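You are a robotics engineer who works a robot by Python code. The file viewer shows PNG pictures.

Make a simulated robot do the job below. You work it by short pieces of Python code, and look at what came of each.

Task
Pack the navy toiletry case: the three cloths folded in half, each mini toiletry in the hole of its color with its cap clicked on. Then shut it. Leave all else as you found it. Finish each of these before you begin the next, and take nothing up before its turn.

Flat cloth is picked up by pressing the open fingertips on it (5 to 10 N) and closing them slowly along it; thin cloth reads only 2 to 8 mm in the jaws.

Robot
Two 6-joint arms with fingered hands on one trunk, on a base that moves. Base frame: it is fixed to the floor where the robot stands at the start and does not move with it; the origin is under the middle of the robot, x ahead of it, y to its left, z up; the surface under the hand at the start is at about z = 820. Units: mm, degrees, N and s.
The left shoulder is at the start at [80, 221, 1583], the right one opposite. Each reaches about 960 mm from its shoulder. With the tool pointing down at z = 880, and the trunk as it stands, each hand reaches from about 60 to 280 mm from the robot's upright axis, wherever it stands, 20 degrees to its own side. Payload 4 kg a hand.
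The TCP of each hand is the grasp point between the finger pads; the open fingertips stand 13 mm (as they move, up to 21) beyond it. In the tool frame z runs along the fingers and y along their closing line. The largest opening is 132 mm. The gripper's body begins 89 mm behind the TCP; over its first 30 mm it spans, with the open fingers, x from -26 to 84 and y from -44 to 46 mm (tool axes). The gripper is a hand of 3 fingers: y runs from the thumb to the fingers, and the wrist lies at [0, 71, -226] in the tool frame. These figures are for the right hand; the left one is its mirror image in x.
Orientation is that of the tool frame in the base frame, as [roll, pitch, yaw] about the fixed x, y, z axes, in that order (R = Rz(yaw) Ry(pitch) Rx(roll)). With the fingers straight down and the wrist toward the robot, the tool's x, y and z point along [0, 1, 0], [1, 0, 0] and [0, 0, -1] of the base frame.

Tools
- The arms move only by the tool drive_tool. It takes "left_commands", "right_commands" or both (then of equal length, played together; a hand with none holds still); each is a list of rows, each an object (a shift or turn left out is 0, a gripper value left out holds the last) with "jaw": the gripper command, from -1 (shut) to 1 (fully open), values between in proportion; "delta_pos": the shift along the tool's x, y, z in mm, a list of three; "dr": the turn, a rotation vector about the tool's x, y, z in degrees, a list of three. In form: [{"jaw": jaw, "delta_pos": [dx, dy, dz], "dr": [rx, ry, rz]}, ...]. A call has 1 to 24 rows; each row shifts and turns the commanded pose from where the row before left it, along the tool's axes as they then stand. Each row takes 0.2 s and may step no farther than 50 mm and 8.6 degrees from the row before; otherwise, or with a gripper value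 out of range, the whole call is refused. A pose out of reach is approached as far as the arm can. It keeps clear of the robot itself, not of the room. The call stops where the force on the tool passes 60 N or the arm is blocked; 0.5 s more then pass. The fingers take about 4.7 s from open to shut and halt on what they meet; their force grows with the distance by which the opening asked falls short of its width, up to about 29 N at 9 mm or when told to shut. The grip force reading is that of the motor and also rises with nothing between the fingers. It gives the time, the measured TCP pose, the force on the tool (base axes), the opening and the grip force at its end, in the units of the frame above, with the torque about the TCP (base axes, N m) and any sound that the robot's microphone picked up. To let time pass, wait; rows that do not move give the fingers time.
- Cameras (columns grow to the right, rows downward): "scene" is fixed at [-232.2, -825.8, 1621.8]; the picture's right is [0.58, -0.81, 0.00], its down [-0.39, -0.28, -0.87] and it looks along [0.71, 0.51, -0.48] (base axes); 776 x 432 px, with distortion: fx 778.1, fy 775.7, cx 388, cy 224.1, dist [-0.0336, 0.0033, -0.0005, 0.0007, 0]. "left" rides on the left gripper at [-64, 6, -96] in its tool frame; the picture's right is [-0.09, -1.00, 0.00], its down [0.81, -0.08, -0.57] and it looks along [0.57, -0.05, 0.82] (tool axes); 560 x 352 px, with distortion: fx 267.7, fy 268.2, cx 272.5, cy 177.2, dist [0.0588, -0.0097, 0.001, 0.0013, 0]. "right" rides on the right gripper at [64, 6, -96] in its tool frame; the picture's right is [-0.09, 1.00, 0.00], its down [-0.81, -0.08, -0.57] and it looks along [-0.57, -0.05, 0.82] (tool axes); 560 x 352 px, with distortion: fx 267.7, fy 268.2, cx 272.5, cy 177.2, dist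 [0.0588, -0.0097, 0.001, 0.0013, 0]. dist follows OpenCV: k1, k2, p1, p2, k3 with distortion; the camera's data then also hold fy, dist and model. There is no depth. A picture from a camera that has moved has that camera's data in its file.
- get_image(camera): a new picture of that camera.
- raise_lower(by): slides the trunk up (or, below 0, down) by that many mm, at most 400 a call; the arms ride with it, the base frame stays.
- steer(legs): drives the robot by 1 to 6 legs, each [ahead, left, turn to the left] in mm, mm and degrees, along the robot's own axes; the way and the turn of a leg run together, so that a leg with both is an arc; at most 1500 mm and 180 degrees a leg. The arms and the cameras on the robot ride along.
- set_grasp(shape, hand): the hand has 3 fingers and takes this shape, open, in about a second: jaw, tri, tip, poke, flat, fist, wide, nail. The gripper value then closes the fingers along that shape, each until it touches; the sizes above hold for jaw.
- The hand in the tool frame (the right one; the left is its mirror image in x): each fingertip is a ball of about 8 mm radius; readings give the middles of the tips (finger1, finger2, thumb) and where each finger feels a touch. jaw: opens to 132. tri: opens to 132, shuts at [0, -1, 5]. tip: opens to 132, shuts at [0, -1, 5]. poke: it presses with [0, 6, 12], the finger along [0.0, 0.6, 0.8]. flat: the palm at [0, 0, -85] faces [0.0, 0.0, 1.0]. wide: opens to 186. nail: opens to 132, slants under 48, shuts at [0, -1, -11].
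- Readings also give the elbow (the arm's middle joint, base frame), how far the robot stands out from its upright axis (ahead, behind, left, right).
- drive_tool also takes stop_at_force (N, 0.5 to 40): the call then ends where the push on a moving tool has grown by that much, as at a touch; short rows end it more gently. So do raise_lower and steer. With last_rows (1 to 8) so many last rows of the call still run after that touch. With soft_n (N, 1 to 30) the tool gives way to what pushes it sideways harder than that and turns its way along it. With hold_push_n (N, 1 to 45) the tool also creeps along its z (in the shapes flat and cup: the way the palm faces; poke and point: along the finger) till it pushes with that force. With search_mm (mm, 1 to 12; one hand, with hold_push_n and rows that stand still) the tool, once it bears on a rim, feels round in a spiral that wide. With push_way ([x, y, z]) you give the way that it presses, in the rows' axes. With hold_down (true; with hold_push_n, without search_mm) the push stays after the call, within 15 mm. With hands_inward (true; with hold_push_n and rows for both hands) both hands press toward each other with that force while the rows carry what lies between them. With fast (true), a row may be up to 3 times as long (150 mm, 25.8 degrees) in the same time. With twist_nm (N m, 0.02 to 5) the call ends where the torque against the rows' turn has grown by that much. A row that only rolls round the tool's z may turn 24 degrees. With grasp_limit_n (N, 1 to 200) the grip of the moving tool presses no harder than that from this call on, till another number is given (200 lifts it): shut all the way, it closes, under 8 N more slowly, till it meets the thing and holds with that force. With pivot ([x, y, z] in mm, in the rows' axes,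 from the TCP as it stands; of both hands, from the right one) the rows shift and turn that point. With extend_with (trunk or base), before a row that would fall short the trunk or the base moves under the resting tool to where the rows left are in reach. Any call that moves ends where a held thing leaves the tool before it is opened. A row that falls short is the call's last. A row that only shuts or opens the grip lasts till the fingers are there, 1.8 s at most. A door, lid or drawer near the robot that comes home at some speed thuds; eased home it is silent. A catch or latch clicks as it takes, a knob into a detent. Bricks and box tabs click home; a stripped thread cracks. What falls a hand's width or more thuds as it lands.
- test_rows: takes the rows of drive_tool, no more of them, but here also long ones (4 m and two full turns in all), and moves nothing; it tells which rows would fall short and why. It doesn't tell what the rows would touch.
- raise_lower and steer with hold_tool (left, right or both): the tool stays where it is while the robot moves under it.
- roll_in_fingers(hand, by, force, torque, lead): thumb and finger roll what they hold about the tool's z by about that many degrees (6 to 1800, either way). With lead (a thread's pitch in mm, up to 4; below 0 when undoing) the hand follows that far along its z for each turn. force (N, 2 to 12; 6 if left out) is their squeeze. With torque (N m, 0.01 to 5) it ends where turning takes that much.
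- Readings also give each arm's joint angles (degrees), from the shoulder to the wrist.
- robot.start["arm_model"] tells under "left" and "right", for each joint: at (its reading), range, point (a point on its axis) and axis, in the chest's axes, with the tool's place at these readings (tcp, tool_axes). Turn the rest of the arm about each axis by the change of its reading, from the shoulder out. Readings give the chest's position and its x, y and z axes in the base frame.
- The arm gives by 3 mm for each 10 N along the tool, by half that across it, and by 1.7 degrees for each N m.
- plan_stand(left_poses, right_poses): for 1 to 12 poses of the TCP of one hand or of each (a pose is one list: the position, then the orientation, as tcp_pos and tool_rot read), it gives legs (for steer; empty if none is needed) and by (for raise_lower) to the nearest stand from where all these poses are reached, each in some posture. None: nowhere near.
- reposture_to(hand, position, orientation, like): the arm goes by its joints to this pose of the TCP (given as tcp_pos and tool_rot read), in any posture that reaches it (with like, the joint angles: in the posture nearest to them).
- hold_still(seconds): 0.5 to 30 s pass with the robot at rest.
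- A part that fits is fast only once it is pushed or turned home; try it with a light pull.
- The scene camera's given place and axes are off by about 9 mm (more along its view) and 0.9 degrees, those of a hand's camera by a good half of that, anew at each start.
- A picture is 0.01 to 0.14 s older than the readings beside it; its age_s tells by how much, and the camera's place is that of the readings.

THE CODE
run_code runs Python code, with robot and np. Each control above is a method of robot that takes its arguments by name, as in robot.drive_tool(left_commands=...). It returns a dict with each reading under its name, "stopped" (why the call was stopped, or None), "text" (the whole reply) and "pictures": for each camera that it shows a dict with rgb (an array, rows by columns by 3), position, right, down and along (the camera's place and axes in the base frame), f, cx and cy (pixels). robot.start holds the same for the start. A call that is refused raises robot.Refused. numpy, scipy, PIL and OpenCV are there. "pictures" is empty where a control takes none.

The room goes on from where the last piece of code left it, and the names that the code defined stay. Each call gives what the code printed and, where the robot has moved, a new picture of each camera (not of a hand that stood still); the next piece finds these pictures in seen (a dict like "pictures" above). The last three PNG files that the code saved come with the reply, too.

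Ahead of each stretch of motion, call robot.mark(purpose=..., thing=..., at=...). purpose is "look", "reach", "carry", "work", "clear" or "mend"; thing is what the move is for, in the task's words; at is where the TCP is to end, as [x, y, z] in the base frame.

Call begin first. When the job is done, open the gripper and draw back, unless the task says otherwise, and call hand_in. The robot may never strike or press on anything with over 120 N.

Request:
begin()

```text
The code runs in /workdir/runs/start0.
clock: 0.0
left_tcp_pos: [563.3, 62.1, 947.8]
left_tool_rot: [-179.9, -0.1, 89.9]
left_ft_force: [0.0, 0.0, 0.0]
left_ft_torque: [0.0, 0.0, 0.0]
left_gripper_width: 132.0
left_gripper_force: 0.0
left_shape: jaw
left_fingertips: [[-12.5, 74.2, 4.8], [11.2, 73.5, 4.9], [-0.4, -74.5, 4.2]]
left_joint angles: [-16.0, 36.5, 0.0, 37.9, 11.0, -112.8, 16.7]
left_elbow: [324.0, 151.0, 1304.0]
right_tcp_pos: [521.0, -438.5, 947.8]
right_tool_rot: [-180.0, 0.0, 90.0]
right_ft_force: [0.0, 0.0, 0.0]
right_ft_torque: [0.0, 0.0, 0.0]
right_gripper_width: 132.0
right_gripper_force: 0.0
right_shape: jaw
right_fingertips: [[11.4, 74.9, 5.3], [-12.3, 73.2, 4.9], [0.0, -75.3, 3.8]]
right_joint angles: [23.1, 30.7, 0.0, 48.0, -16.2, -115.3, -25.2]
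right_elbow: [286.0, -309.0, 1280.0]
trunk travel left (down, up): [-835.0, 5.0]
robot x, y, heading: [0.3, -1.1, 0.2]
stands out: [700.0, 290.0, 310.0, 490.0]
chest position: [5.1, -1.6, 1582.8]
chest axes: [[1.0, 0.0, -0.0032], [0.0, 1.0, 0.001], [0.0032, -0.001, 1.0]]
at 0 s; pictures: scene, right, left
```

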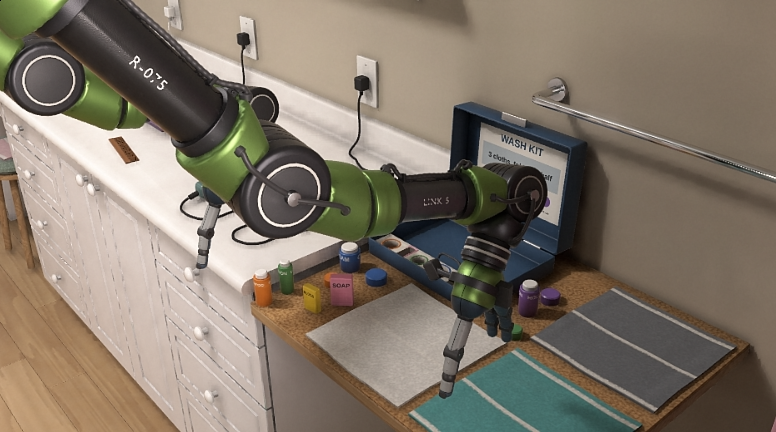

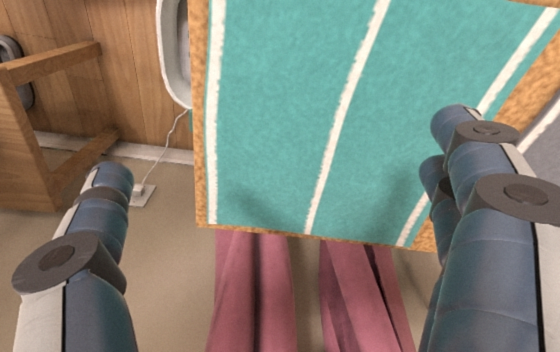

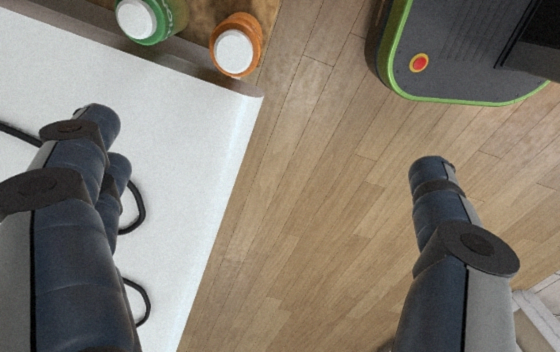

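```python
import numpy as np, cv2, json
from PIL import Image
print(robot.start.keys())
P=robot.start['pictures']
for k,v in P.items():
    print(k,{a:(b if a!='rgb' else b.shape) for a,b in v.items()})
print(robot.start['arm_model'])
def crop(pic,x0,y0,x1,y1,s,name):
    im=Image.fromarray(pic['rgb'][y0:y1,x0:x1]).resize(((x1-x0)*s,(y1-y0)*s),Image.LANCZOS); im.save(name)
crop(P['scene'],230,200,480,420,5,'a.png')
crop(P['scene'],360,80,620,330,5,'b.png')
crop(P['scene'],400,230,776,432,4,'c.png')
```

```text
dict_keys(['stopped', 'text', 'clock', 'left_tcp_pos', 'left_tool_rot', 'left_ft_force', 'left_ft_torque', 'left_gripper_width', 'left_gripper_force', 'left_shape', 'left_fingertips', 'left_joint angles', 'left_elbow', 'right_tcp_pos', 'right_tool_rot', 'right_ft_force', 'right_ft_torque', 'right_gripper_width', 'right_gripper_force', 'right_shape', 'right_fingertips', 'right_joint angles', 'right_elbow', 'trunk travel left (down, up)', 'robot x, y, heading', 'stands out', 'chest position', 'chest axes', 'pictures', 'arm_model'])
scene {'position': array([-232.2, -825.8, 1621.8]), 'right': array([ 0.5829, -0.8126,  0.    ]), 'down': array([-0.3938, -0.2825, -0.8747]), 'along': array([ 0.7108,  0.5098, -0.4846]), 'f': 778.1, 'cx': 388.0, 'cy': 224.1, 'fy': 775.7, 'dist': array([-0.0336,  0.0033, -0.0005,  0.0007,  0.    ]), 'model': 'radial', 'age_s': 0.023, 'rgb': (432, 776, 3)}
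right {'position': array([ 526.9, -374.7, 1043.6]), 'right': array([ 9.956e-01, -9.420e-02, -4.000e-04]), 'down': array([-0.0767, -0.8136,  0.5762]), 'along': array([-0.0546, -0.5736, -0.8173]), 'f': 267.7, 'cx': 272.5, 'cy': 177.2, 'fy': 268.2, 'dist': array([ 0.0588, -0.0097,  0.001 ,  0.0013,  0.    ]), 'model': 'radial', 'age_s': 0.044, 'rgb': (352, 560, 3)}
left {'position': array([ 569.6,   -2.6, 1044. ]), 'right': array([-0.9959, -0.0905,  0.0014]), 'down': array([-0.0733,  0.815 ,  0.5747]), 'along': array([-0.0531,  0.5722, -0.8183]), 'f': 267.7, 'cx': 272.5, 'cy': 177.2, 'fy': 268.2, 'dist': array([ 0.0588, -0.0097,  0.001 ,  0.0013,  0.    ]), 'model': 'radial', 'age_s': 0.02, 'rgb': (352, 560, 3)}
{'left': {'at': [-16.01, 36.48, 0.0, 37.91, 10.99, -112.79, 16.7], 'range': [[-107.0, 107.0], [-66.0, 124.0], [0.0, 0.0], [2.0, 147.0], [-164.0, 164.0], [-115.0, 115.0], [-172.0, 172.0]], 'point': [[74.6, 222.5, 103.8], [74.9, 222.4, 0.2], [139.5, 203.9, -90.1], [319.5, 152.3, -277.9], [411.2, 125.9, -343.6], [626.7, 64.1, -405.5], [582.0, 64.1, -459.3]], 'axis': [[-0.0032, 0.001, 1.0], [-0.2758, -0.9612, 0.0001], [0.0, 0.0, 0.0], [-0.2758, -0.9612, 0.0001], [-0.9266, 0.2659, 0.2659], [-0.222, -0.9575, 0.1839], [0.6387, -0.0002, 0.7695]], 'slides': [False, False, False, False, False, False, False], 'tcp': [557.2, 64.1, -631.4], 'tool_axes': [[0.0009, 1.0, -0.0005], [1.0, -0.0009, 0.0054], [0.0054, -0.0005, -1.0]]}, 'right': {'at': [23.1, 30.74, 0.0, 47.96, -16.15, -115.3, -25.16], 'range': [[-107.0, 107.0], [-66.0, 124.0], [0.0, 0.0], [2.0, 147.0], [-164.0, 164.0], [-115.0, 115.0], [-172.0, 172.0]], 'point': [[74.6, -219.1, 104.2], [74.9, -219.2, 0.6], [128.1, -241.9, -95.9], [282.2, -307.5, -301.5], [374.3, -346.8, -359.8], [584.2, -436.3, -404.6], [539.6, -436.4,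 -458.5]], 'axis': [[0.0032, -0.001, -1.0], [-0.3923, -0.9198, -0.0003], [0.0, 0.0, 0.0], [-0.3923, -0.9198, -0.0003], [0.9026, -0.3849, -0.1926], [-0.3276, -0.9046, 0.2727], [-0.6381, -0.001, -0.7699]], 'slides': [False, False, False, False, False, False, False], 'tcp': [514.9, -436.6, -630.7], 'tool_axes': [[0.0002, 1.0, -0.0015], [1.0, -0.0002, 0.006], [0.006, -0.0015, -1.0]]}}
at 0 s; pictures: a.png, b.png, c.png
```

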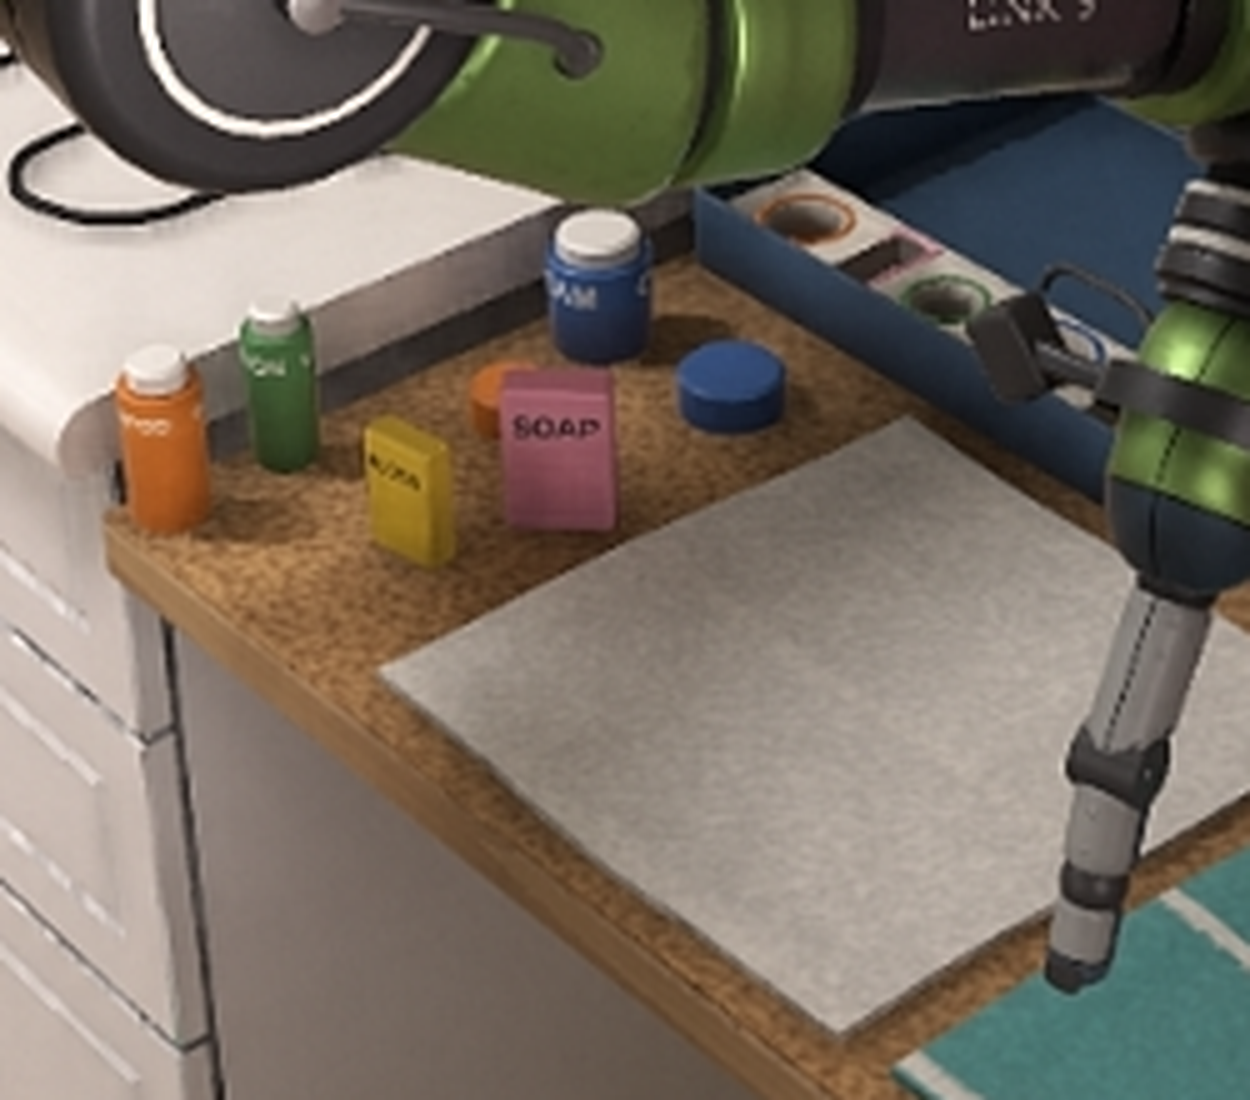

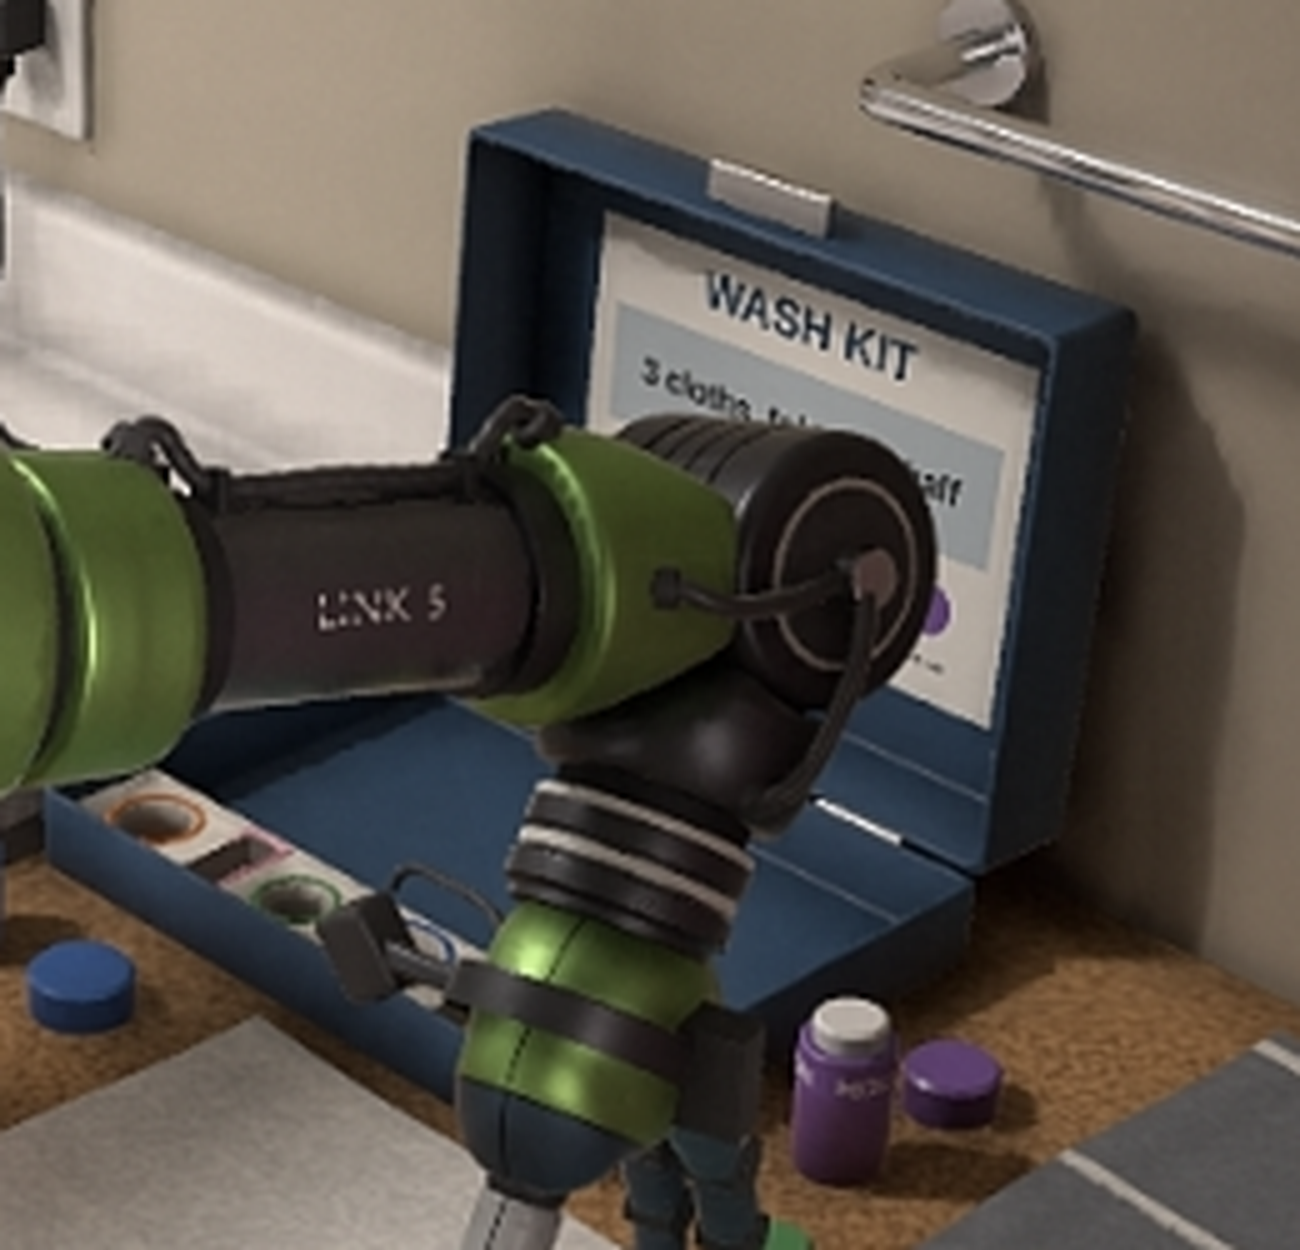

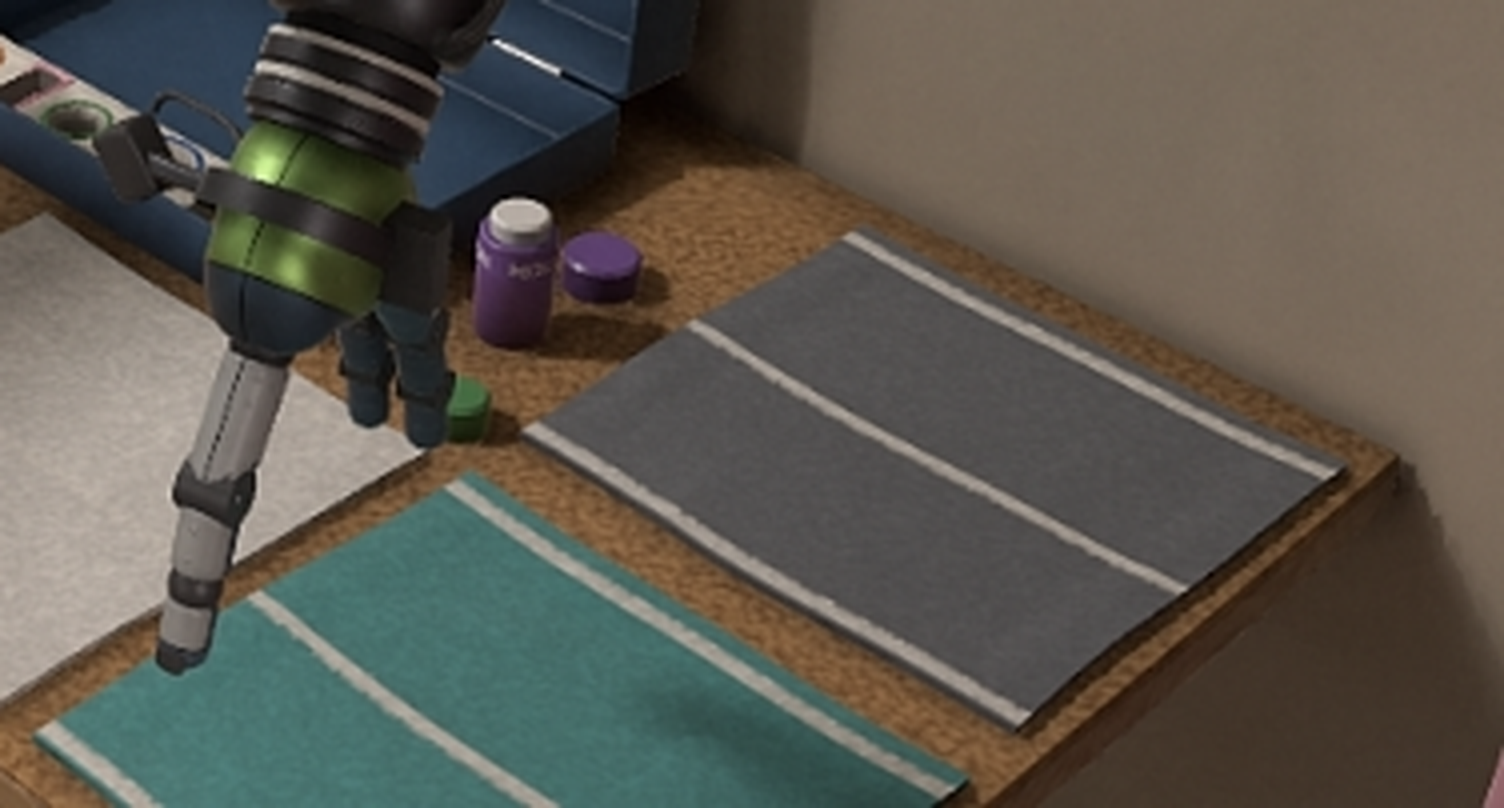

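```python
from scipy.spatial.transform import Rotation as Rot
def camR(p): return np.array([p['right'],p['down'],p['along']])
def K(p): return np.array([[p['f'],0,p['cx']],[0,p['fy'],p['cy']],[0,0,1.]])
def proj(p,X):
    X=np.asarray(X,float).reshape(-1,3)
    c=(X-p['position'])@camR(p).T
    x=c[:,0]/c[:,2]; y=c[:,1]/c[:,2]
    k1,k2,p1,p2,k3=p['dist']; r2=x*x+y*y
    f=1+k1*r2+k2*r2**2+k3*r2**3
    xd=x*f+2*p1*x*y+p2*(r2+2*x*x); yd=y*f+p1*(r2+2*y*y)+2*p2*x*y
    uv=np.stack([p['f']*xd+p['cx'],p['fy']*yd+p['cy']],1)
    uv[(c[:,2]<=0)|(r2>3.5)]=-1e4
    return uv
def ray(p,uv):
    uv=np.asarray(uv,float).reshape(-1,1,2)
    n=cv2.undistortPointsIter(uv,K(p),np.array(p['dist']),None,None,(cv2.TERM_CRITERIA_COUNT|cv2.TERM_CRITERIA_EPS,50,1e-9)).reshape(-1,2)
    d=np.c_[n,np.ones(len(n))]@camR(p)
    return d/np.linalg.norm(d,axis=1,keepdims=True)
def bp(p,uv,z):
    d=ray(p,uv); t=(z-p['position'][2])/d[:,2]
    r=p['position']+d*t[:,None]
    return r[0] if np.ndim(uv)==1 else r
def tri(obs):
    A=np.zeros((3,3));b=np.zeros(3)
    for p,uv in obs:
        d=ray(p,uv)[0];M=np.eye(3)-np.outer(d,d);A+=M;b+=M@p['position']
    X=np.linalg.solve(A,b)
    res=[np.linalg.norm(np.cross(X-p['position'],ray(p,uv)[0])) for p,uv in obs]
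    return X,np.round(res,1)
def ortho(p,z,x0,x1,y0,y1,s,name=None,grid=50):
    # picture: up = +x, left = +y
    H=int((x1-x0)*s);W=int((y1-y0)*s)
    xs=x1-(np.arange(H)+.5)/s; ys=y1-(np.arange(W)+.5)/s
    XX,YY=np.meshgrid(xs,ys,indexing='ij')
    uv=proj(p,np.stack([XX,YY,np.full_like(XX,z)],-1)).reshape(H,W,2).astype(np.float32)
    im=cv2.remap(p['rgb'],uv[...,0],uv[...,1],cv2.INTER_CUBIC)
    if grid:
        ov=im.copy()
        for x in np.arange(np.ceil(x0/grid)*grid,x1,grid):
            r=int((x1-x)*s);cv2.line(ov,(0,r),(W,r),(255,255,0),1)
        for y in np.arange(np.ceil(y0/grid)*grid,y1,grid):
            c=int((y1-y)*s);cv2.line(ov,(c,0),(c,H),(255,255,0),1)
        im=cv2.addWeighted(ov,.4,im,.6,0)
        for x in np.arange(np.ceil(x0/grid)*grid,x1,grid):
            r=int((x1-x)*s);cv2.putText(im,str(int(x)),(2,r-2),0,.45,(255,255,255),1)
        for y in np.arange(np.ceil(y0/grid)*grid,y1,grid):
            c=int((y1-y)*s);cv2.putText(im,str(int(y)),(c+2,12),0,.45,(255,255,255),1)
    if name: Image.fromarray(im).save(name)
    return im
S0=P['scene'];R0=P['right'];L0=P['left']
ortho(S0,820,400,1100,-700,100,1.6,'a.png')
ortho(R0,820,400,800,-800,-300,2,'b.png')
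ortho(L0,820,400,800,-100,300,2,'c.png')
```

```text
at 0 s; pictures: a.png, b.png, c.png
```

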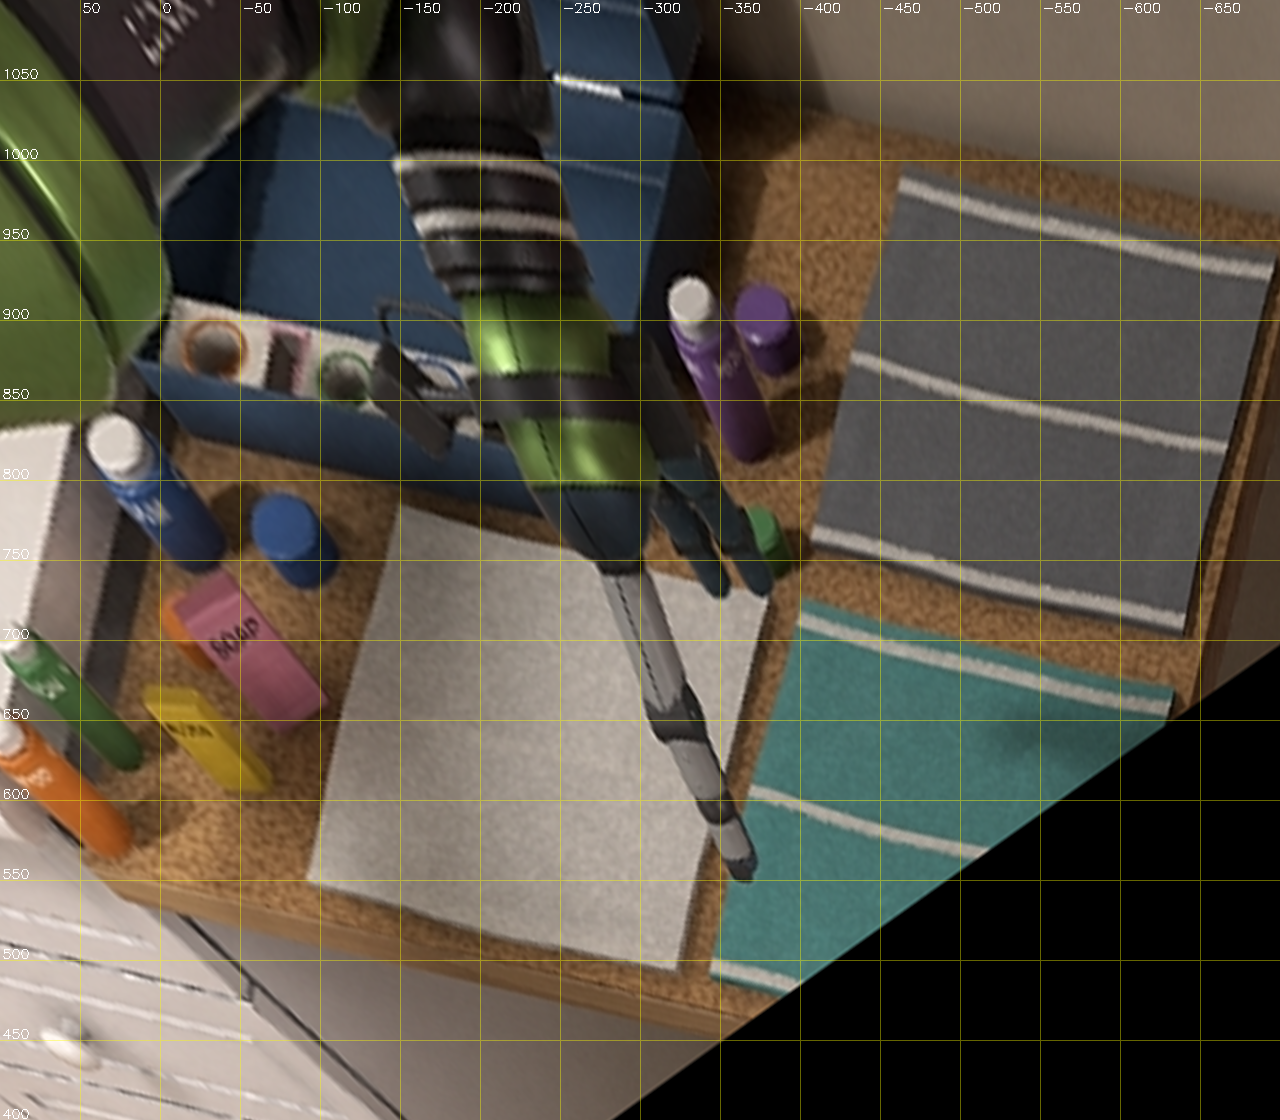

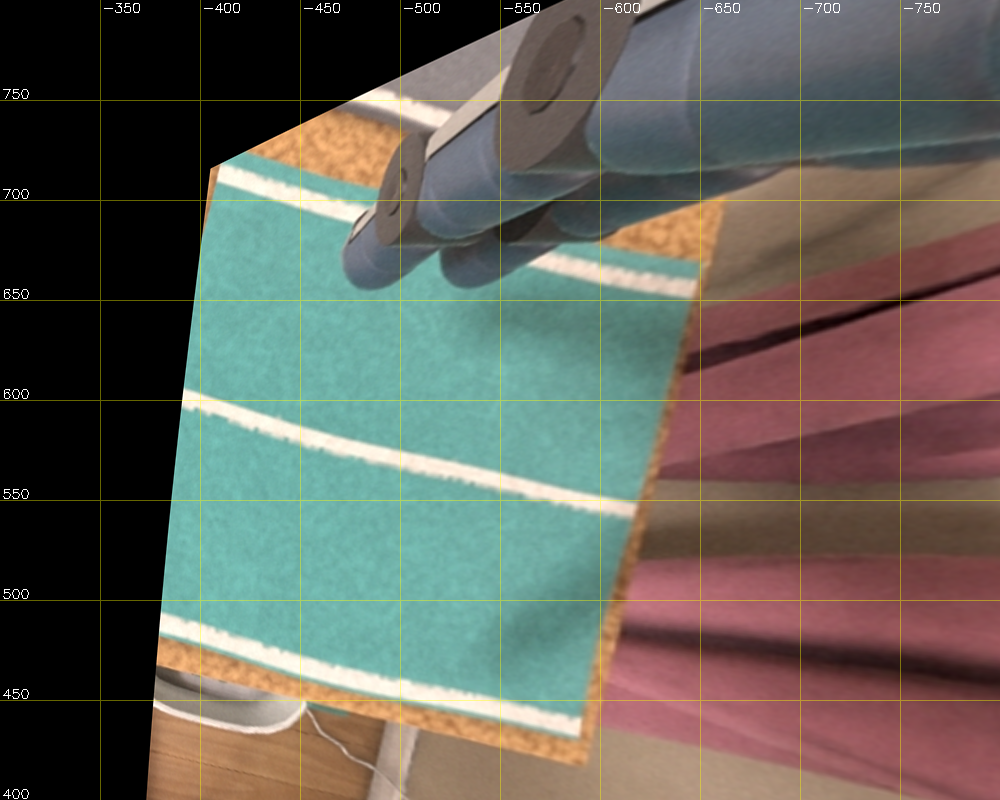

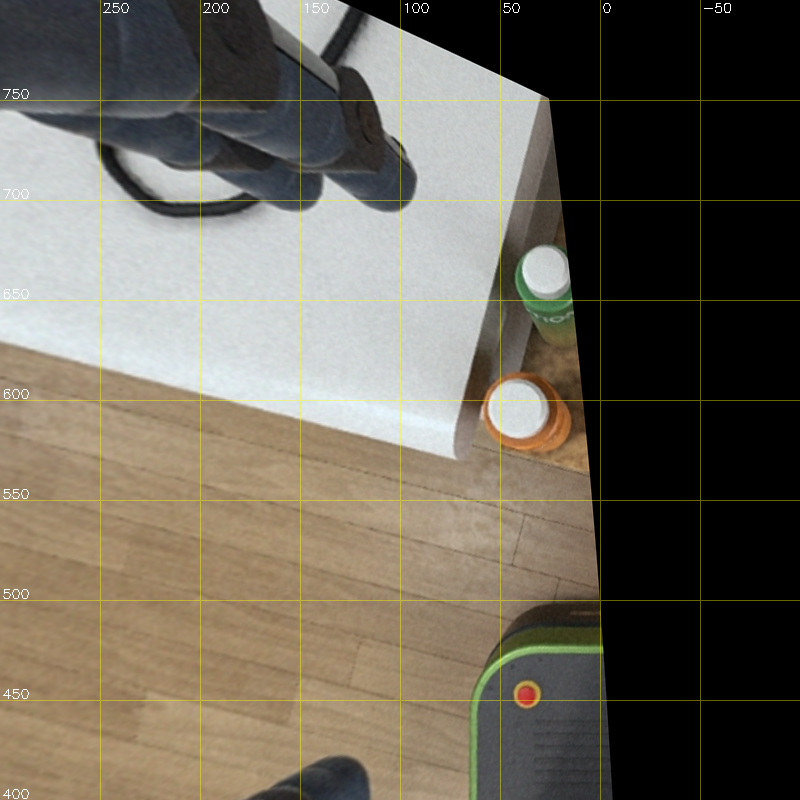

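```python
np.set_printoptions(precision=1,suppress=True,linewidth=160)
TH=np.radians(-12.7)
U=np.array([np.cos(TH),np.sin(TH),0]);V=np.array([-np.sin(TH),np.cos(TH),0]);Z=np.array([0,0,1.])
RT=np.stack([U,V,Z],1)
def T2B(p): return np.asarray(p,float)@RT.T
def B2T(p): return np.asarray(p,float)@RT
def bpu(p,uv,u):
    d=ray(p,uv)[0]; t=(u-p['position']@U)/(d@U); return p['position']+d*t
def bpv(p,uv,v):
    d=ray(p,uv)[0]; t=(v-p['position']@V)/(d@V); return p['position']+d*t
for n,uv in dict(caseFLb=(369.4,252.4),caseBRb=(553.6,268),tabFL=(251.5,304),tabBR=(749.5,344.5),wall1=(600,271),white_nl=(306,334),white_nr=(398,406),white_fl=(411.5,283),white_fr=(507,343),teal_nl=(408.5,414.5),teal_fl=(517,348),teal_fr=(642,425),gray_nl=(530,338),gray_fl=(614,287),gray_fr=(737,347),gray_nr=(655,412)).items():
    print(n,B2T(bp(S0,uv,820)))
for n,uv in dict(tabFR=(197,227),teal_nr=(208,223),tabR=(430,252)).items(): print(n,B2T(bp(R0,uv,820)))
fl=B2T(bp(S0,(369.4,252.4),820));br=B2T(bp(S0,(553.6,268),820))
print('FL top',B2T(bpu(S0,(369.4,238),fl[0])))
print('BR top',B2T(bpu(S0,(555,256),br[0])))
for n,uv in dict(lidTRf=(571,148),lidTRb=(587.6,143),lidBRf=(557,254),lidBRb=(572.4,249),FRtop=(508,282)).items(): print(n,B2T(bpv(S0,uv,br[1])))
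for n,uv in dict(lidTLf=(454,106),lidTLb=(471,102)).items(): print(n,B2T(bpv(S0,uv,fl[1])))
w=B2T(bp(S0,(600,271),820))[0]
print('rail mount',B2T(bpu(S0,(556,89),w)))
m=B2T(bpu(S0,(556,89),w))
print('rail',B2T(bp(S0,(535,98),m[2])),B2T(bp(S0,(770,179),m[2])))
for z in (0,): print('skirting',B2T(bp(R0,(60,145),z)),B2T(bp(R0,(180,152),z)), 'stool',B2T(bp(R0,(95,50),z)),B2T(bp(R0,(110,138),z)))
for z in (0,100,300): print('white thing',B2T(bp(R0,(160,50),z)),B2T(bp(R0,(185,105),z)),B2T(bp(R0,(160,0),z)))
crop(R0,0,0,280,240,4,'a.png')
crop(L0,90,0,300,110,6,'b.png')
```

```text
caseFLb [811.5 162.1 820. ]
caseBRb [1039.2 -119.   820. ]
tabFL [536.3 165.7 820. ]
tabBR [1091.1 -487.7  820. ]
wall1 [1097.1 -185.3  820. ]
white_nl [556.7  29.  820. ]
white_nr [ 553.6 -206.1  820. ]
white_fl [798.2  25.1 820. ]
white_fr [ 792.4 -213.8  820. ]
teal_nl [ 552.9 -230.   820. ]
teal_fl [ 794.4 -233.6  820. ]
teal_fr [ 790.8 -472.7  820. ]
gray_nl [ 831.7 -230.6  820. ]
gray_fl [1069.8 -235.4  820. ]
gray_fr [1069.  -476.9  820. ]
gray_nr [ 829.1 -470.5  820. ]
tabFR [ 537.8 -487.7  820. ]
teal_nr [ 550.5 -479.6  820. ]
tabR [ 823.2 -493.   820. ]
FL top [811.5 161.5 853.5]
BR top [1039.2 -118.8  847.1]
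lidTRf [1047.7 -119.  1069.7]
lidTRb [1098.4 -119.  1065.1]
lidBRf [1044.8 -119.   849.5]
lidBRb [1095.  -119.   840.7]
FRtop [ 901.9 -119.   847.6]
lidTLf [1038.5  162.1 1073.1]
lidTLb [1088.6  162.1 1069.5]
rail mount [1097.1  -37.7 1147.4]
rail [1029.7  -43.1 1147.4] [1016.2 -477.8 1147.4]
skirting [-235.  -927.6    0. ] [ 263.7 -896.     0. ] stool [   4.3 -519.4    0. ] [ -22.4 -865.1    0. ]
white thing [ 226.2 -486.7    0. ] [ 299.1 -675.6    0. ] [ 244.8 -339.7    0. ]
white thing [ 261.6 -464.   100. ] [ 327.6 -634.8  100. ] [ 278.5 -331.1  100. ]
white thing [ 332.6 -418.6  300. ] [ 384.6 -553.2  300. ] [ 345.9 -313.8  300. ]
at 0 s; pictures: a.png, b.png
```

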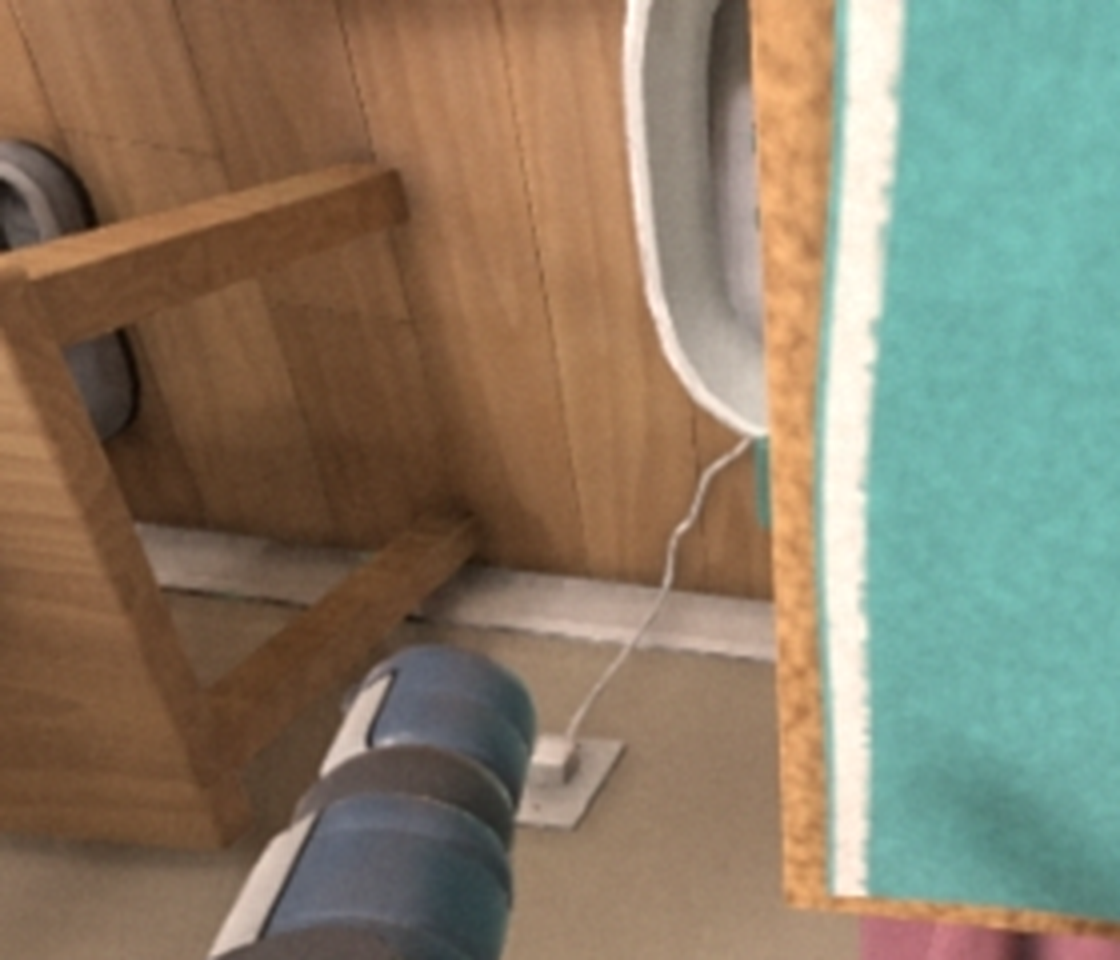

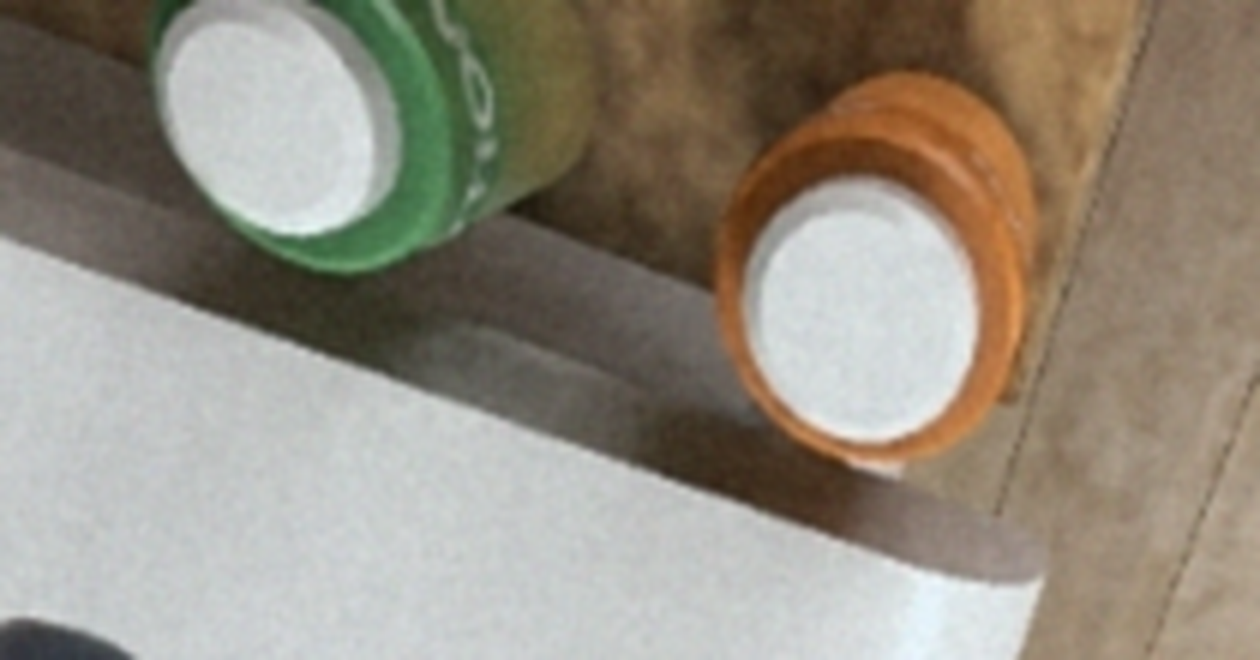

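```python
from scipy.optimize import least_squares
AM=robot.start['arm_model']
IDX=[0,1,3,4,5,6]
def fk(h,q,full=False):
    m=AM[h];R=np.eye(3);t=np.zeros(3);pts=[]
    for k,i in enumerate(IDX):
        a=np.array(m['axis'][i]);a=a/np.linalg.norm(a);p=np.array(m['point'][i])
        pts.append(R@p+t)
        Ri=Rot.from_rotvec(a*np.radians(q[k]-m['at'][i])).as_matrix()
        t=R@(p-Ri@p)+t;R=R@Ri
    Rt=R@np.array(m['tool_axes']).T
    return (R@np.array(m['tcp'])+t,Rt,pts) if full else (R@np.array(m['tcp'])+t,Rt)
def ik(h,p,R,q0=None):
    m=AM[h];lo=np.array([m['range'][i][0] for i in IDX]);hi=np.array([m['range'][i][1] for i in IDX])
    if q0 is None:q0=np.array([m['at'][i] for i in IDX])
    def f(q):
        a,B=fk(h,q);return np.r_[a-p,200*Rot.from_matrix(B@R.T).as_rotvec()]
    s=least_squares(f,np.clip(q0,lo+.5,hi-.5),bounds=(lo,hi),xtol=1e-6,ftol=1e-6)
    return s.x,np.linalg.norm(s.fun)
def Rz(a): return Rot.from_euler('z',a,degrees=True).as_matrix()
def Ry(a): return Rot.from_euler('y',a,degrees=True).as_matrix()
def Rx(a): return Rot.from_euler('x',a,degrees=True).as_matrix()
RD=np.array([[0,1,0],[1,0,0],[0,0,-1.]]).T
def toolT(yaw=0,tilt=0,roll=0):
    # table frame; yaw 0: fingers far, thumb near; tilt>0: pointing forward
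    return Rz(yaw)@Ry(-tilt)@Rx(roll)@RD
def ikT(h,pT,RTl,stand,q0=None):
    u,v,hd,zc=stand
    Rb=Rz(hd); c=np.array([u,v,zc])+Rb@np.array([5,0,0])
    return ik(h,Rb.T@(np.array(pT,float)-c),Rb.T@RTl,q0)
poses={'whiteL':('left',[675,8,830],toolT()),'whiteR':('right',[675,-188,830],toolT()),
'tealL':('left',[672,-255,830],toolT()),'tealR':('right',[672,-451,830],toolT()),
'caseL':('left',[1025,119,945],toolT(0,40)),'caseR':('right',[1025,-77,945],toolT(0,40)),
'caseL2':('left',[905,119,860],toolT(0,15)),'caseR2':('right',[905,-77,860],toolT(0,15)),
'grayR':('right',[860,-354,830],toolT()),'grayR90':('right',[860,-354,830],toolT(-90)),
'holeL':('left',[840,130,880],toolT()),'holeR':('right',[840,-90,880],toolT()),
'orange':('left',[565,150,870],toolT()),}
for stand in [(220,20,0,1300),(220,20,0,1200),(220,30,-8,1250),(200,60,-10,1200)]:
    print(stand)
    for n,(h,p,R) in poses.items():
        q,e=ikT(h,p,R,stand);print('  ',n,q,round(e,1))
# base outline from the left picture
for z in (200,300,350): print(z,bp(L0,[(372,60),(380,85),(400,99),(520,103),(555,90)],z)[:,:2].round().tolist())
```

```text
(220, 20, 0, 1300)
   whiteL [ -28.9   61.9    2.    19.4 -115.    32.8] 110.1
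   whiteR [  -1.7  -10.9  119.6    1.5 -115.     2.7] 131.2
   tealL [ -48.4   54.1   32.7   31.5 -112.7   54. ] 0.0
   tealR [  31.3    6.8  102.6  -27.3 -115.   -49.1] 104.6
   caseL [ -11.    49.5   59.5   -0.  -109.2   11. ] 0.0
   caseR [ -10.9   49.5   59.5    0.1 -109.2   11. ] 0.0
   caseL2 [ -11.4   62.5   20.2    5.3 -115.    12.7] 39.3
   caseR2 [ -11.3   62.5   20.3    5.3 -115.    12.6] 39.4
   grayR [  13.8   68.2    2.    -9.5 -112.7  -14.1] 15.6
   grayR90 [  21.9   37.8   62.9   40.1 -112.4   80. ] 0.0
   holeL [ -10.8   70.2    2.     7.6 -115.    12.7] 57.0
   holeR [ -10.5   70.2    2.     7.6 -115.    12.3] 57.4
   orange [ -20.6   53.2    2.    13.4 -115.    32.6] 244.9
(220, 20, 0, 1200)
   whiteL [ -30.9   68.9    2.    21.5 -115.    44.4] 162.6
   whiteR [  -1.8  -15.3  135.2    1.7 -115.     3.1] 173.4
   tealL [ -48.4   76.6    2.    30.5 -110.6   51.2] 23.7
   tealR [  30.6    4.7  118.2  -33.5 -115.   -57.4] 147.0
   caseL [ -11.2   55.4   62.8   -0.3 -115.    11.4] 22.0
   caseR [ -11.    55.3   63.    -0.2 -115.    11.4] 22.0
   caseL2 [ -11.5   79.1    2.     5.3 -115.    13.2] 55.1
   caseR2 [ -11.8   36.2   78.1    6.9 -115.    17.3] 109.3
   grayR [  14.3   74.7    2.   -10.4 -115.   -17.9] 58.4
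   grayR90 [  22.    39.1   75.1   45.1 -115.    92.2] 33.8
   holeL [ -11.4   76.9    2.     8.8 -115.    17.1] 111.2
   holeR [ -11.1   76.9    2.     8.7 -115.    16.6] 111.7
   orange [ -24.6   60.8    2.    16.9 -115.    51.8] 311.5
(220, 30, -8, 1250)
   whiteL [ -23.8   63.8    2.    21.4 -115.    41.6] 155.5
   whiteR [  -9.5   -7.8  122.4    1.5 -115.     2.5] 153.6
   tealL [ -42.3   61.8   23.2   33.  -115.    57.6] 29.9
   tealR [  21.3   10.1  104.7  -28.9 -115.   -50.4] 126.3
   caseL [  -3.4   45.4   73.5   -0.3 -115.    11.5] 20.0
   caseR [ -18.3   58.6   50.     0.1 -108.8   10.4] 0.0
   caseL2 [  -3.6   74.7    2.     5.3 -115.    12.9] 66.0
   caseR2 [ -18.6   70.5   13.4    5.  -115.    11.7] 29.6
   grayR [   5.3   72.8    2.    -9.3 -115.   -14.2] 7.3
   grayR90 [  13.    44.8   58.6   41.  -113.8   82.8] 0.0
   holeL [  -3.5   72.1    2.     8.5 -115.    16.2] 109.2
   holeR [ -18.    74.7    2.     7.4 -115.    12.6] 59.9
   orange [ -17.3   54.3    2.    16.1 -115.    46.5] 296.7
(200, 60, -10, 1200)
   whiteL [ -24.2   69.     2.    23.5 -115.    48.2] 161.9
   whiteR [  -7.7   -4.1  124.3   -2.3 -115.    -4.2] 175.0
   tealL [ -40.8   69.8   16.3   33.1 -115.    57.6] 21.5
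   tealR [  19.4   18.1  100.9  -34.2 -115.   -56.5] 139.5
   caseL [  -3.6   51.9   68.5   -0.6 -115.    13.9] 30.4
   caseR [ -17.6   68.    39.5    0.1 -107.6    7.7] 0.0
   caseL2 [  -3.9   78.7    2.     6.4 -115.    16.3] 64.2
   caseR2 [ -17.8   80.3    2.     3.7 -111.4    8.4] 19.2
   grayR [   5.    77.2    2.   -10.7 -115.   -16.8] 11.0
   grayR90 [  12.4   54.5   48.4   40.7 -114.3   81.3] 0.0
   holeL [  -4.1   76.5    2.    10.9 -115.    21.5] 119.7
   holeR [ -17.1   78.9    2.     5.6 -115.     9.7] 68.7
   orange [ -20.    60.7    2.    19.9 -115.    58.6] 312.8
200 [[264.0, 147.0], [218.0, 214.0], [142.0, 252.0], [-226.0, 237.0], [-301.0, 192.0]]
300 [[301.0, 129.0], [260.0, 189.0], [193.0, 222.0], [-132.0, 209.0], [-197.0, 169.0]]
350 [[319.0, 121.0], [281.0, 176.0], [218.0, 207.0], [-84.0, 195.0], [-146.0, 158.0]]
at 0 s; pictures: none, as the robot has not moved
```

```python
from scipy.spatial.transform import Slerp, RotationSpline
from scipy.interpolate import PchipInterpolator
ST=dict(robot.start)
LOG=[]   # all pictures with the pose they were taken at
def upd(r,show=True):
    global ST
    ST={**ST,**{k:v for k,v in r.items()}}
    for k,p in r.get('pictures',{}).items():
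        LOG.append(dict(cam=k,pic=p,clock=r.get('clock'),pose=None if k=='scene' else poseB(k)))
    if show: status(r)
    return r
def poseB(h): return np.array(ST[h+'_tcp_pos'],float),Rot.from_euler('xyz',ST[h+'_tool_rot'],degrees=True).as_matrix()
def poseT(h):
    p,R=poseB(h);return RT.T@p,RT.T@R
def ytr(R):
    a=Rot.from_matrix(R@RD.T).as_euler('ZYX',degrees=True);return np.array([a[0],-a[1],a[2]])
def status(r=None):
    if r is not None: print('t',r.get('clock'),'stopped:',r.get('stopped'),*[l for l in r['text'].split('\n') if any(w in l for w in('sound','touch','heard','click','thud'))])
    for h in('left','right'):
        p,R=poseT(h)
        print(' ',h,'T',p,'ytr',ytr(R),'F',B2T(ST[h+'_ft_force']),'w',ST[h+'_gripper_width'],'g',ST[h+'_gripper_force'],'q',np.array(ST[h+'_joint angles'])[IDX])
def rows_from(p0,R0_,poses,jaws=None):
    rows=[];p=p0;R=R0_
    for i,(p1,R1) in enumerate(poses):
        d=dict(delta_pos=[float(x) for x in R.T@(p1-p)],dr=[float(x) for x in np.degrees(Rot.from_matrix(R.T@R1).as_rotvec())])
        if jaws is not None and jaws[i] is not None:d['jaw']=float(jaws[i])
        rows.append(d);p=p1;R=R1
    return rows
def ease(n,a=.25):
    t=np.linspace(0,1,2001);v=np.minimum(1,np.minimum(t,1-t)/a+.15) if a>0 else np.ones_like(t)
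    s=np.cumsum(v);s=(s-s[0])/(s[-1]-s[0]);return np.interp(np.arange(1,n+1)/n,t,s)
def plan(wl=None,wr=None,vmax=42,wmax=8.2,a=.2,n=None,start=None):
    # waypoints: lists of (pT,RT); same count for both hands
    W={h:w for h,w in(('left',wl),('right',wr)) if w}
    seq={h:[(start or {}).get(h) or poseT(h)]+[(np.array(p,float),R) for p,R in w] for h,w in W.items()}
    m=len(next(iter(seq.values())))
    seg=np.array([max(max(np.linalg.norm(s[i+1][0]-s[i][0])/vmax,np.degrees(Rot.from_matrix(s[i][1].T@s[i+1][1]).magnitude())/wmax,1e-3) for s in seq.values()) for i in range(m-1)])
    tk=np.r_[0,np.cumsum(seg)]/seg.sum()
    k=n or max(1,int(np.ceil(seg.sum())))
    while True:
        s=np.clip(ease(k,a),0,1);out={};ok=True
        for h,q in seq.items():
            pp=PchipInterpolator(tk,np.array([x[0] for x in q]))(s)
            rr=Slerp(tk,Rot.from_matrix(np.array([x[1] for x in q])))(np.clip(s,0,tk[-1])).as_matrix()
            ps=list(zip(pp,rr));rw=rows_from(*q[0],ps);out[h]=dict(poses=ps,rows=rw)
            ok&=max(np.linalg.norm(r['delta_pos']) for r in rw)<=min(49.5,vmax*1.12) and max(np.linalg.norm(r['dr']) for r in rw)<=8.55
        if ok:return out
        k+=1
def chest():
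    return np.array(ST['chest position'],float),np.array(ST['chest axes'],float).T
def check(pl,every=1,dz=0):
    c,Rc=chest();c=c+[0,0,dz]
    for h,o in pl.items():
        q=np.array(ST[h+'_joint angles'])[IDX];print(h,len(o['rows']),'rows')
        for i,(p,R) in enumerate(o['poses']):
            q,e=ik(h,Rc.T@(RT@p-c),Rc.T@RT@R,q)
            if i%every==0 or i==len(o['poses'])-1 or e>1:
                pts=fk(h,q,True)[2]
                print('  ',i,p,q,'err %.1f'%e,'elbow',B2T(Rc@pts[2]+c).round(),'wrist',B2T(Rc@pts[4]+c).round())
def args(pl,jaw=None):
    A={}
    for h,o in pl.items():
        rw=[dict(r) for r in o['rows']]
        j=jaw.get(h) if isinstance(jaw,dict) else jaw
        if j is not None: rw[0]['jaw']=float(j)
        A[h+'_commands']=rw
    return A
def test(pl):
    print(robot.test_rows(**args(pl))['text'])
def go(pl,jaw=None,show=True,**kw):
    A=args(pl,jaw);n=len(next(iter(A.values())))
    assert n<=24,n
    return upd(robot.drive_tool(**A,**kw),show)
for k,p in P.items(): LOG.append(dict(cam=k,pic=p,clock=0,pose=None if k=='scene' else poseB(k)))
status()
def Rb(yaw,tilt=0): # orientation given in the start base frame, tilt about base y
    return RT.T@Ry(-tilt)@Rz(yaw)@RD
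pl=plan([(B2T([520,70,990]),Rb(-40,12)),(B2T([440,80,1100]),Rb(-90,20))],[(B2T([480,-350,990]),Rb(-40,15)),(B2T([400,-220,1100]),Rb(-90,20))])
check(pl);test(pl)
```

```text
left T [535.9 184.4 947.8] ytr [12.6 -0.1  0.1] F [0. 0. 0.] w 132.0 g 0.0 q [ -16.    36.5   37.9   11.  -112.8   16.7]
  right T [ 604.7 -313.2  947.8] ytr [12.7 -0.   0. ] F [0. 0. 0.] w 132.0 g 0.0 q [  23.1   30.7   48.   -16.2 -115.3  -25.2]
left 13 rows
   0 [533.6 184.4 949.2] [ -16.6   36.4   38.     9.1 -112.8   14.5] err 0.0 elbow [ 282.  216. 1304.] wrist [ 601.  195. 1176.]
   1 [528.3 184.3 953.1] [ -17.7   33.4   44.2    5.2 -115.    10.2] err 1.6 elbow [ 267.  212. 1291.] wrist [ 591.  184. 1180.]
   2 [520.4 184.  960.1] [ -19.2   30.4   49.3   -0.2 -115.     3.9] err 12.5 elbow [ 251.  208. 1279.] wrist [ 578.  170. 1181.]
   3 [511.7 183.6 968.8] [ -20.7   24.6   59.7   -5.8 -115.    -3.3] err 21.2 elbow [ 218.  207. 1258.] wrist [ 552.  160. 1186.]
   4 [502.2 183.2 978.8] [ -22.    18.6   70.5  -11.4 -115.   -11.1] err 25.0 elbow [ 183.  208. 1240.] wrist [ 520.  152. 1196.]
   5 [492.1 182.6 989.8] [ -23.4   14.    79.1  -16.7 -115.   -19. ] err 24.4 elbow [ 155.  210. 1228.] wrist [ 492.  146. 1209.]
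   6 [ 481.2  181.9 1002.4] [ -25.1   10.6   85.5  -22.7 -115.   -27. ] err 25.0 elbow [ 133.  210. 1221.] wrist [ 469.  136. 1220.]
   7 [ 469.3  180.9 1017.5] [ -27.     7.4   91.8  -28.5 -115.   -35.1] err 24.0 elbow [ 113.  212. 1216.] wrist [ 446.  127. 1233.]
   8 [ 456.4  179.7 1035. ] [ -29.1    4.5   98.   -34.  -115.   -43.3] err 21.5 elbow [  94.  214. 1212.] wrist [ 422.  118. 1249.]
   9 [ 442.6  178.2 1054.5] [ -31.3    1.8  104.2  -39.1 -115.   -51.3] err 17.5 elbow [  77.  217. 1209.] wrist [ 398.  109. 1267.]
   10 [ 428.1  176.6 1075.6] [ -33.7   -0.6  110.2  -43.8 -115.   -59.3] err 12.5 elbow [  62.  221. 1208.] wrist [ 374.  101. 1287.]
   11 [ 417.   175.4 1092. ] [ -35.6   -2.2  114.5  -47.  -115.   -65.1] err 8.3 elbow [  51.  224. 1207.] wrist [ 356.   95. 1302.]
   12 [ 411.6  174.8 1100. ] [ -36.5   -2.9  116.6  -48.4 -115.   -67.8] err 6.1 elbow [  47.  225. 1207.] wrist [ 347.   93. 1309.]
right 13 rows
   0 [ 601.5 -308.4  949.2] [  23.2   30.7   47.8  -13.8 -115.   -22.5] err 2.5 elbow [ 347. -239. 1280.] wrist [ 669. -299. 1174.]
   1 [ 594.4 -298.   953.1] [  23.7   28.1   51.8   -9.1 -115.   -17.5] err 12.9 elbow [ 333. -238. 1270.] wrist [ 657. -301. 1173.]
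   2 [ 583.7 -283.4  960.1] [  24.1   21.5   62.7   -2.3 -115.    -9.8] err 24.4 elbow [ 296. -232. 1248.] wrist [ 626. -298. 1176.]
   3 [ 571.8 -268.2  968.8] [  24.1   14.5   74.4    4.7 -115.    -0.6] err 29.6 elbow [ 255. -224. 1229.] wrist [ 589. -291. 1185.]
   4 [ 559.1 -252.5  978.8] [  23.9    8.9   83.8   11.5 -115.     9.1] err 28.8 elbow [ 220. -216. 1218.] wrist [ 557. -283. 1197.]
   5 [ 545.5 -236.3  989.8] [  23.4    4.4   91.6   17.8 -115.    18.9] err 23.2 elbow [ 192. -210. 1212.] wrist [ 530. -274. 1210.]
   6 [ 530.9 -219.5 1002.4] [  23.     1.    97.5   24.3 -115.    29.3] err 20.5 elbow [ 171. -206. 1209.] wrist [ 509. -267. 1222.]
   7 [ 514.9 -202.2 1017.5] [  22.5   -2.1  103.5   30.5 -115.    39.7] err 15.0 elbow [ 151. -202. 1207.] wrist [ 488. -261. 1238.]
   8 [ 497.8 -184.4 1035. ] [  22.    -4.9  109.5   36.2 -115.    50.1] err 6.6 elbow [ 132. -199. 1206.] wrist [ 468. -254. 1256.]
   9 [ 479.5 -166.1 1054.5] [  21.2   -8.1  115.9   40.9 -113.5   60.3] err 0.0 elbow [ 111. -196. 1206.] wrist [ 445. -245. 1275.]
   10 [ 460.3 -147.4 1075.6] [  19.2  -12.6  122.9   43.8 -108.7   70.2] err 0.0 elbow [  82. -193. 1209.] wrist [ 414. -231. 1292.]
   11 [ 445.7 -133.4 1092. ] [  17.2  -16.   128.1   44.8 -104.4   77.4] err 0.0 elbow [  60. -193. 1212.] wrist [ 390. -219. 1305.]
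   12 [ 438.6 -126.7 1100. ] [  16.1  -17.6  130.5   44.9 -102.2   80.9] err 0.0 elbow [  49. -193. 1214.] wrist [ 379. -213. 1312.]
left hand would fall short: row 3, 4, 5, 6, 7, 8, 9, 10, 11, 12, 13 (row 3: joint 5 at its end (1 is at the shoulder); short by 11.0 mm and 7.0 degrees; no clear posture reaches the last pose from here; it does with the base -100.0 mm ahead and 0.0 to the left; it does with the tool turned by [0.0, -15.0, 0.0] degrees about the base axes; with extend_with the robot looks for a place from which the rows are in reach)
right hand would fall short: row 1, 2, 3, 4, 5, 6, 7, 8, 9, 10, 11, 12, 13 (row 1: joint 5 at its end (1 is at the shoulder); short by 4.0 mm and 2.0 degrees; another posture of the arm reaches the last pose; with extend_with the robot looks for a place from which the rows are in reach)
left fingertips at the last pose, as now bent (base frame): [[429.0, 7.0, 1092.0], [451.0, 7.0, 1101.0], [439.0, 156.0, 1097.0]]
right fingertips at the last pose, as now bent (base frame): [[411.0, -293.0, 1100.0], [389.0, -293.0, 1092.0], [400.0, -144.0, 1097.0]]
at 0 s; pictures: scene
```

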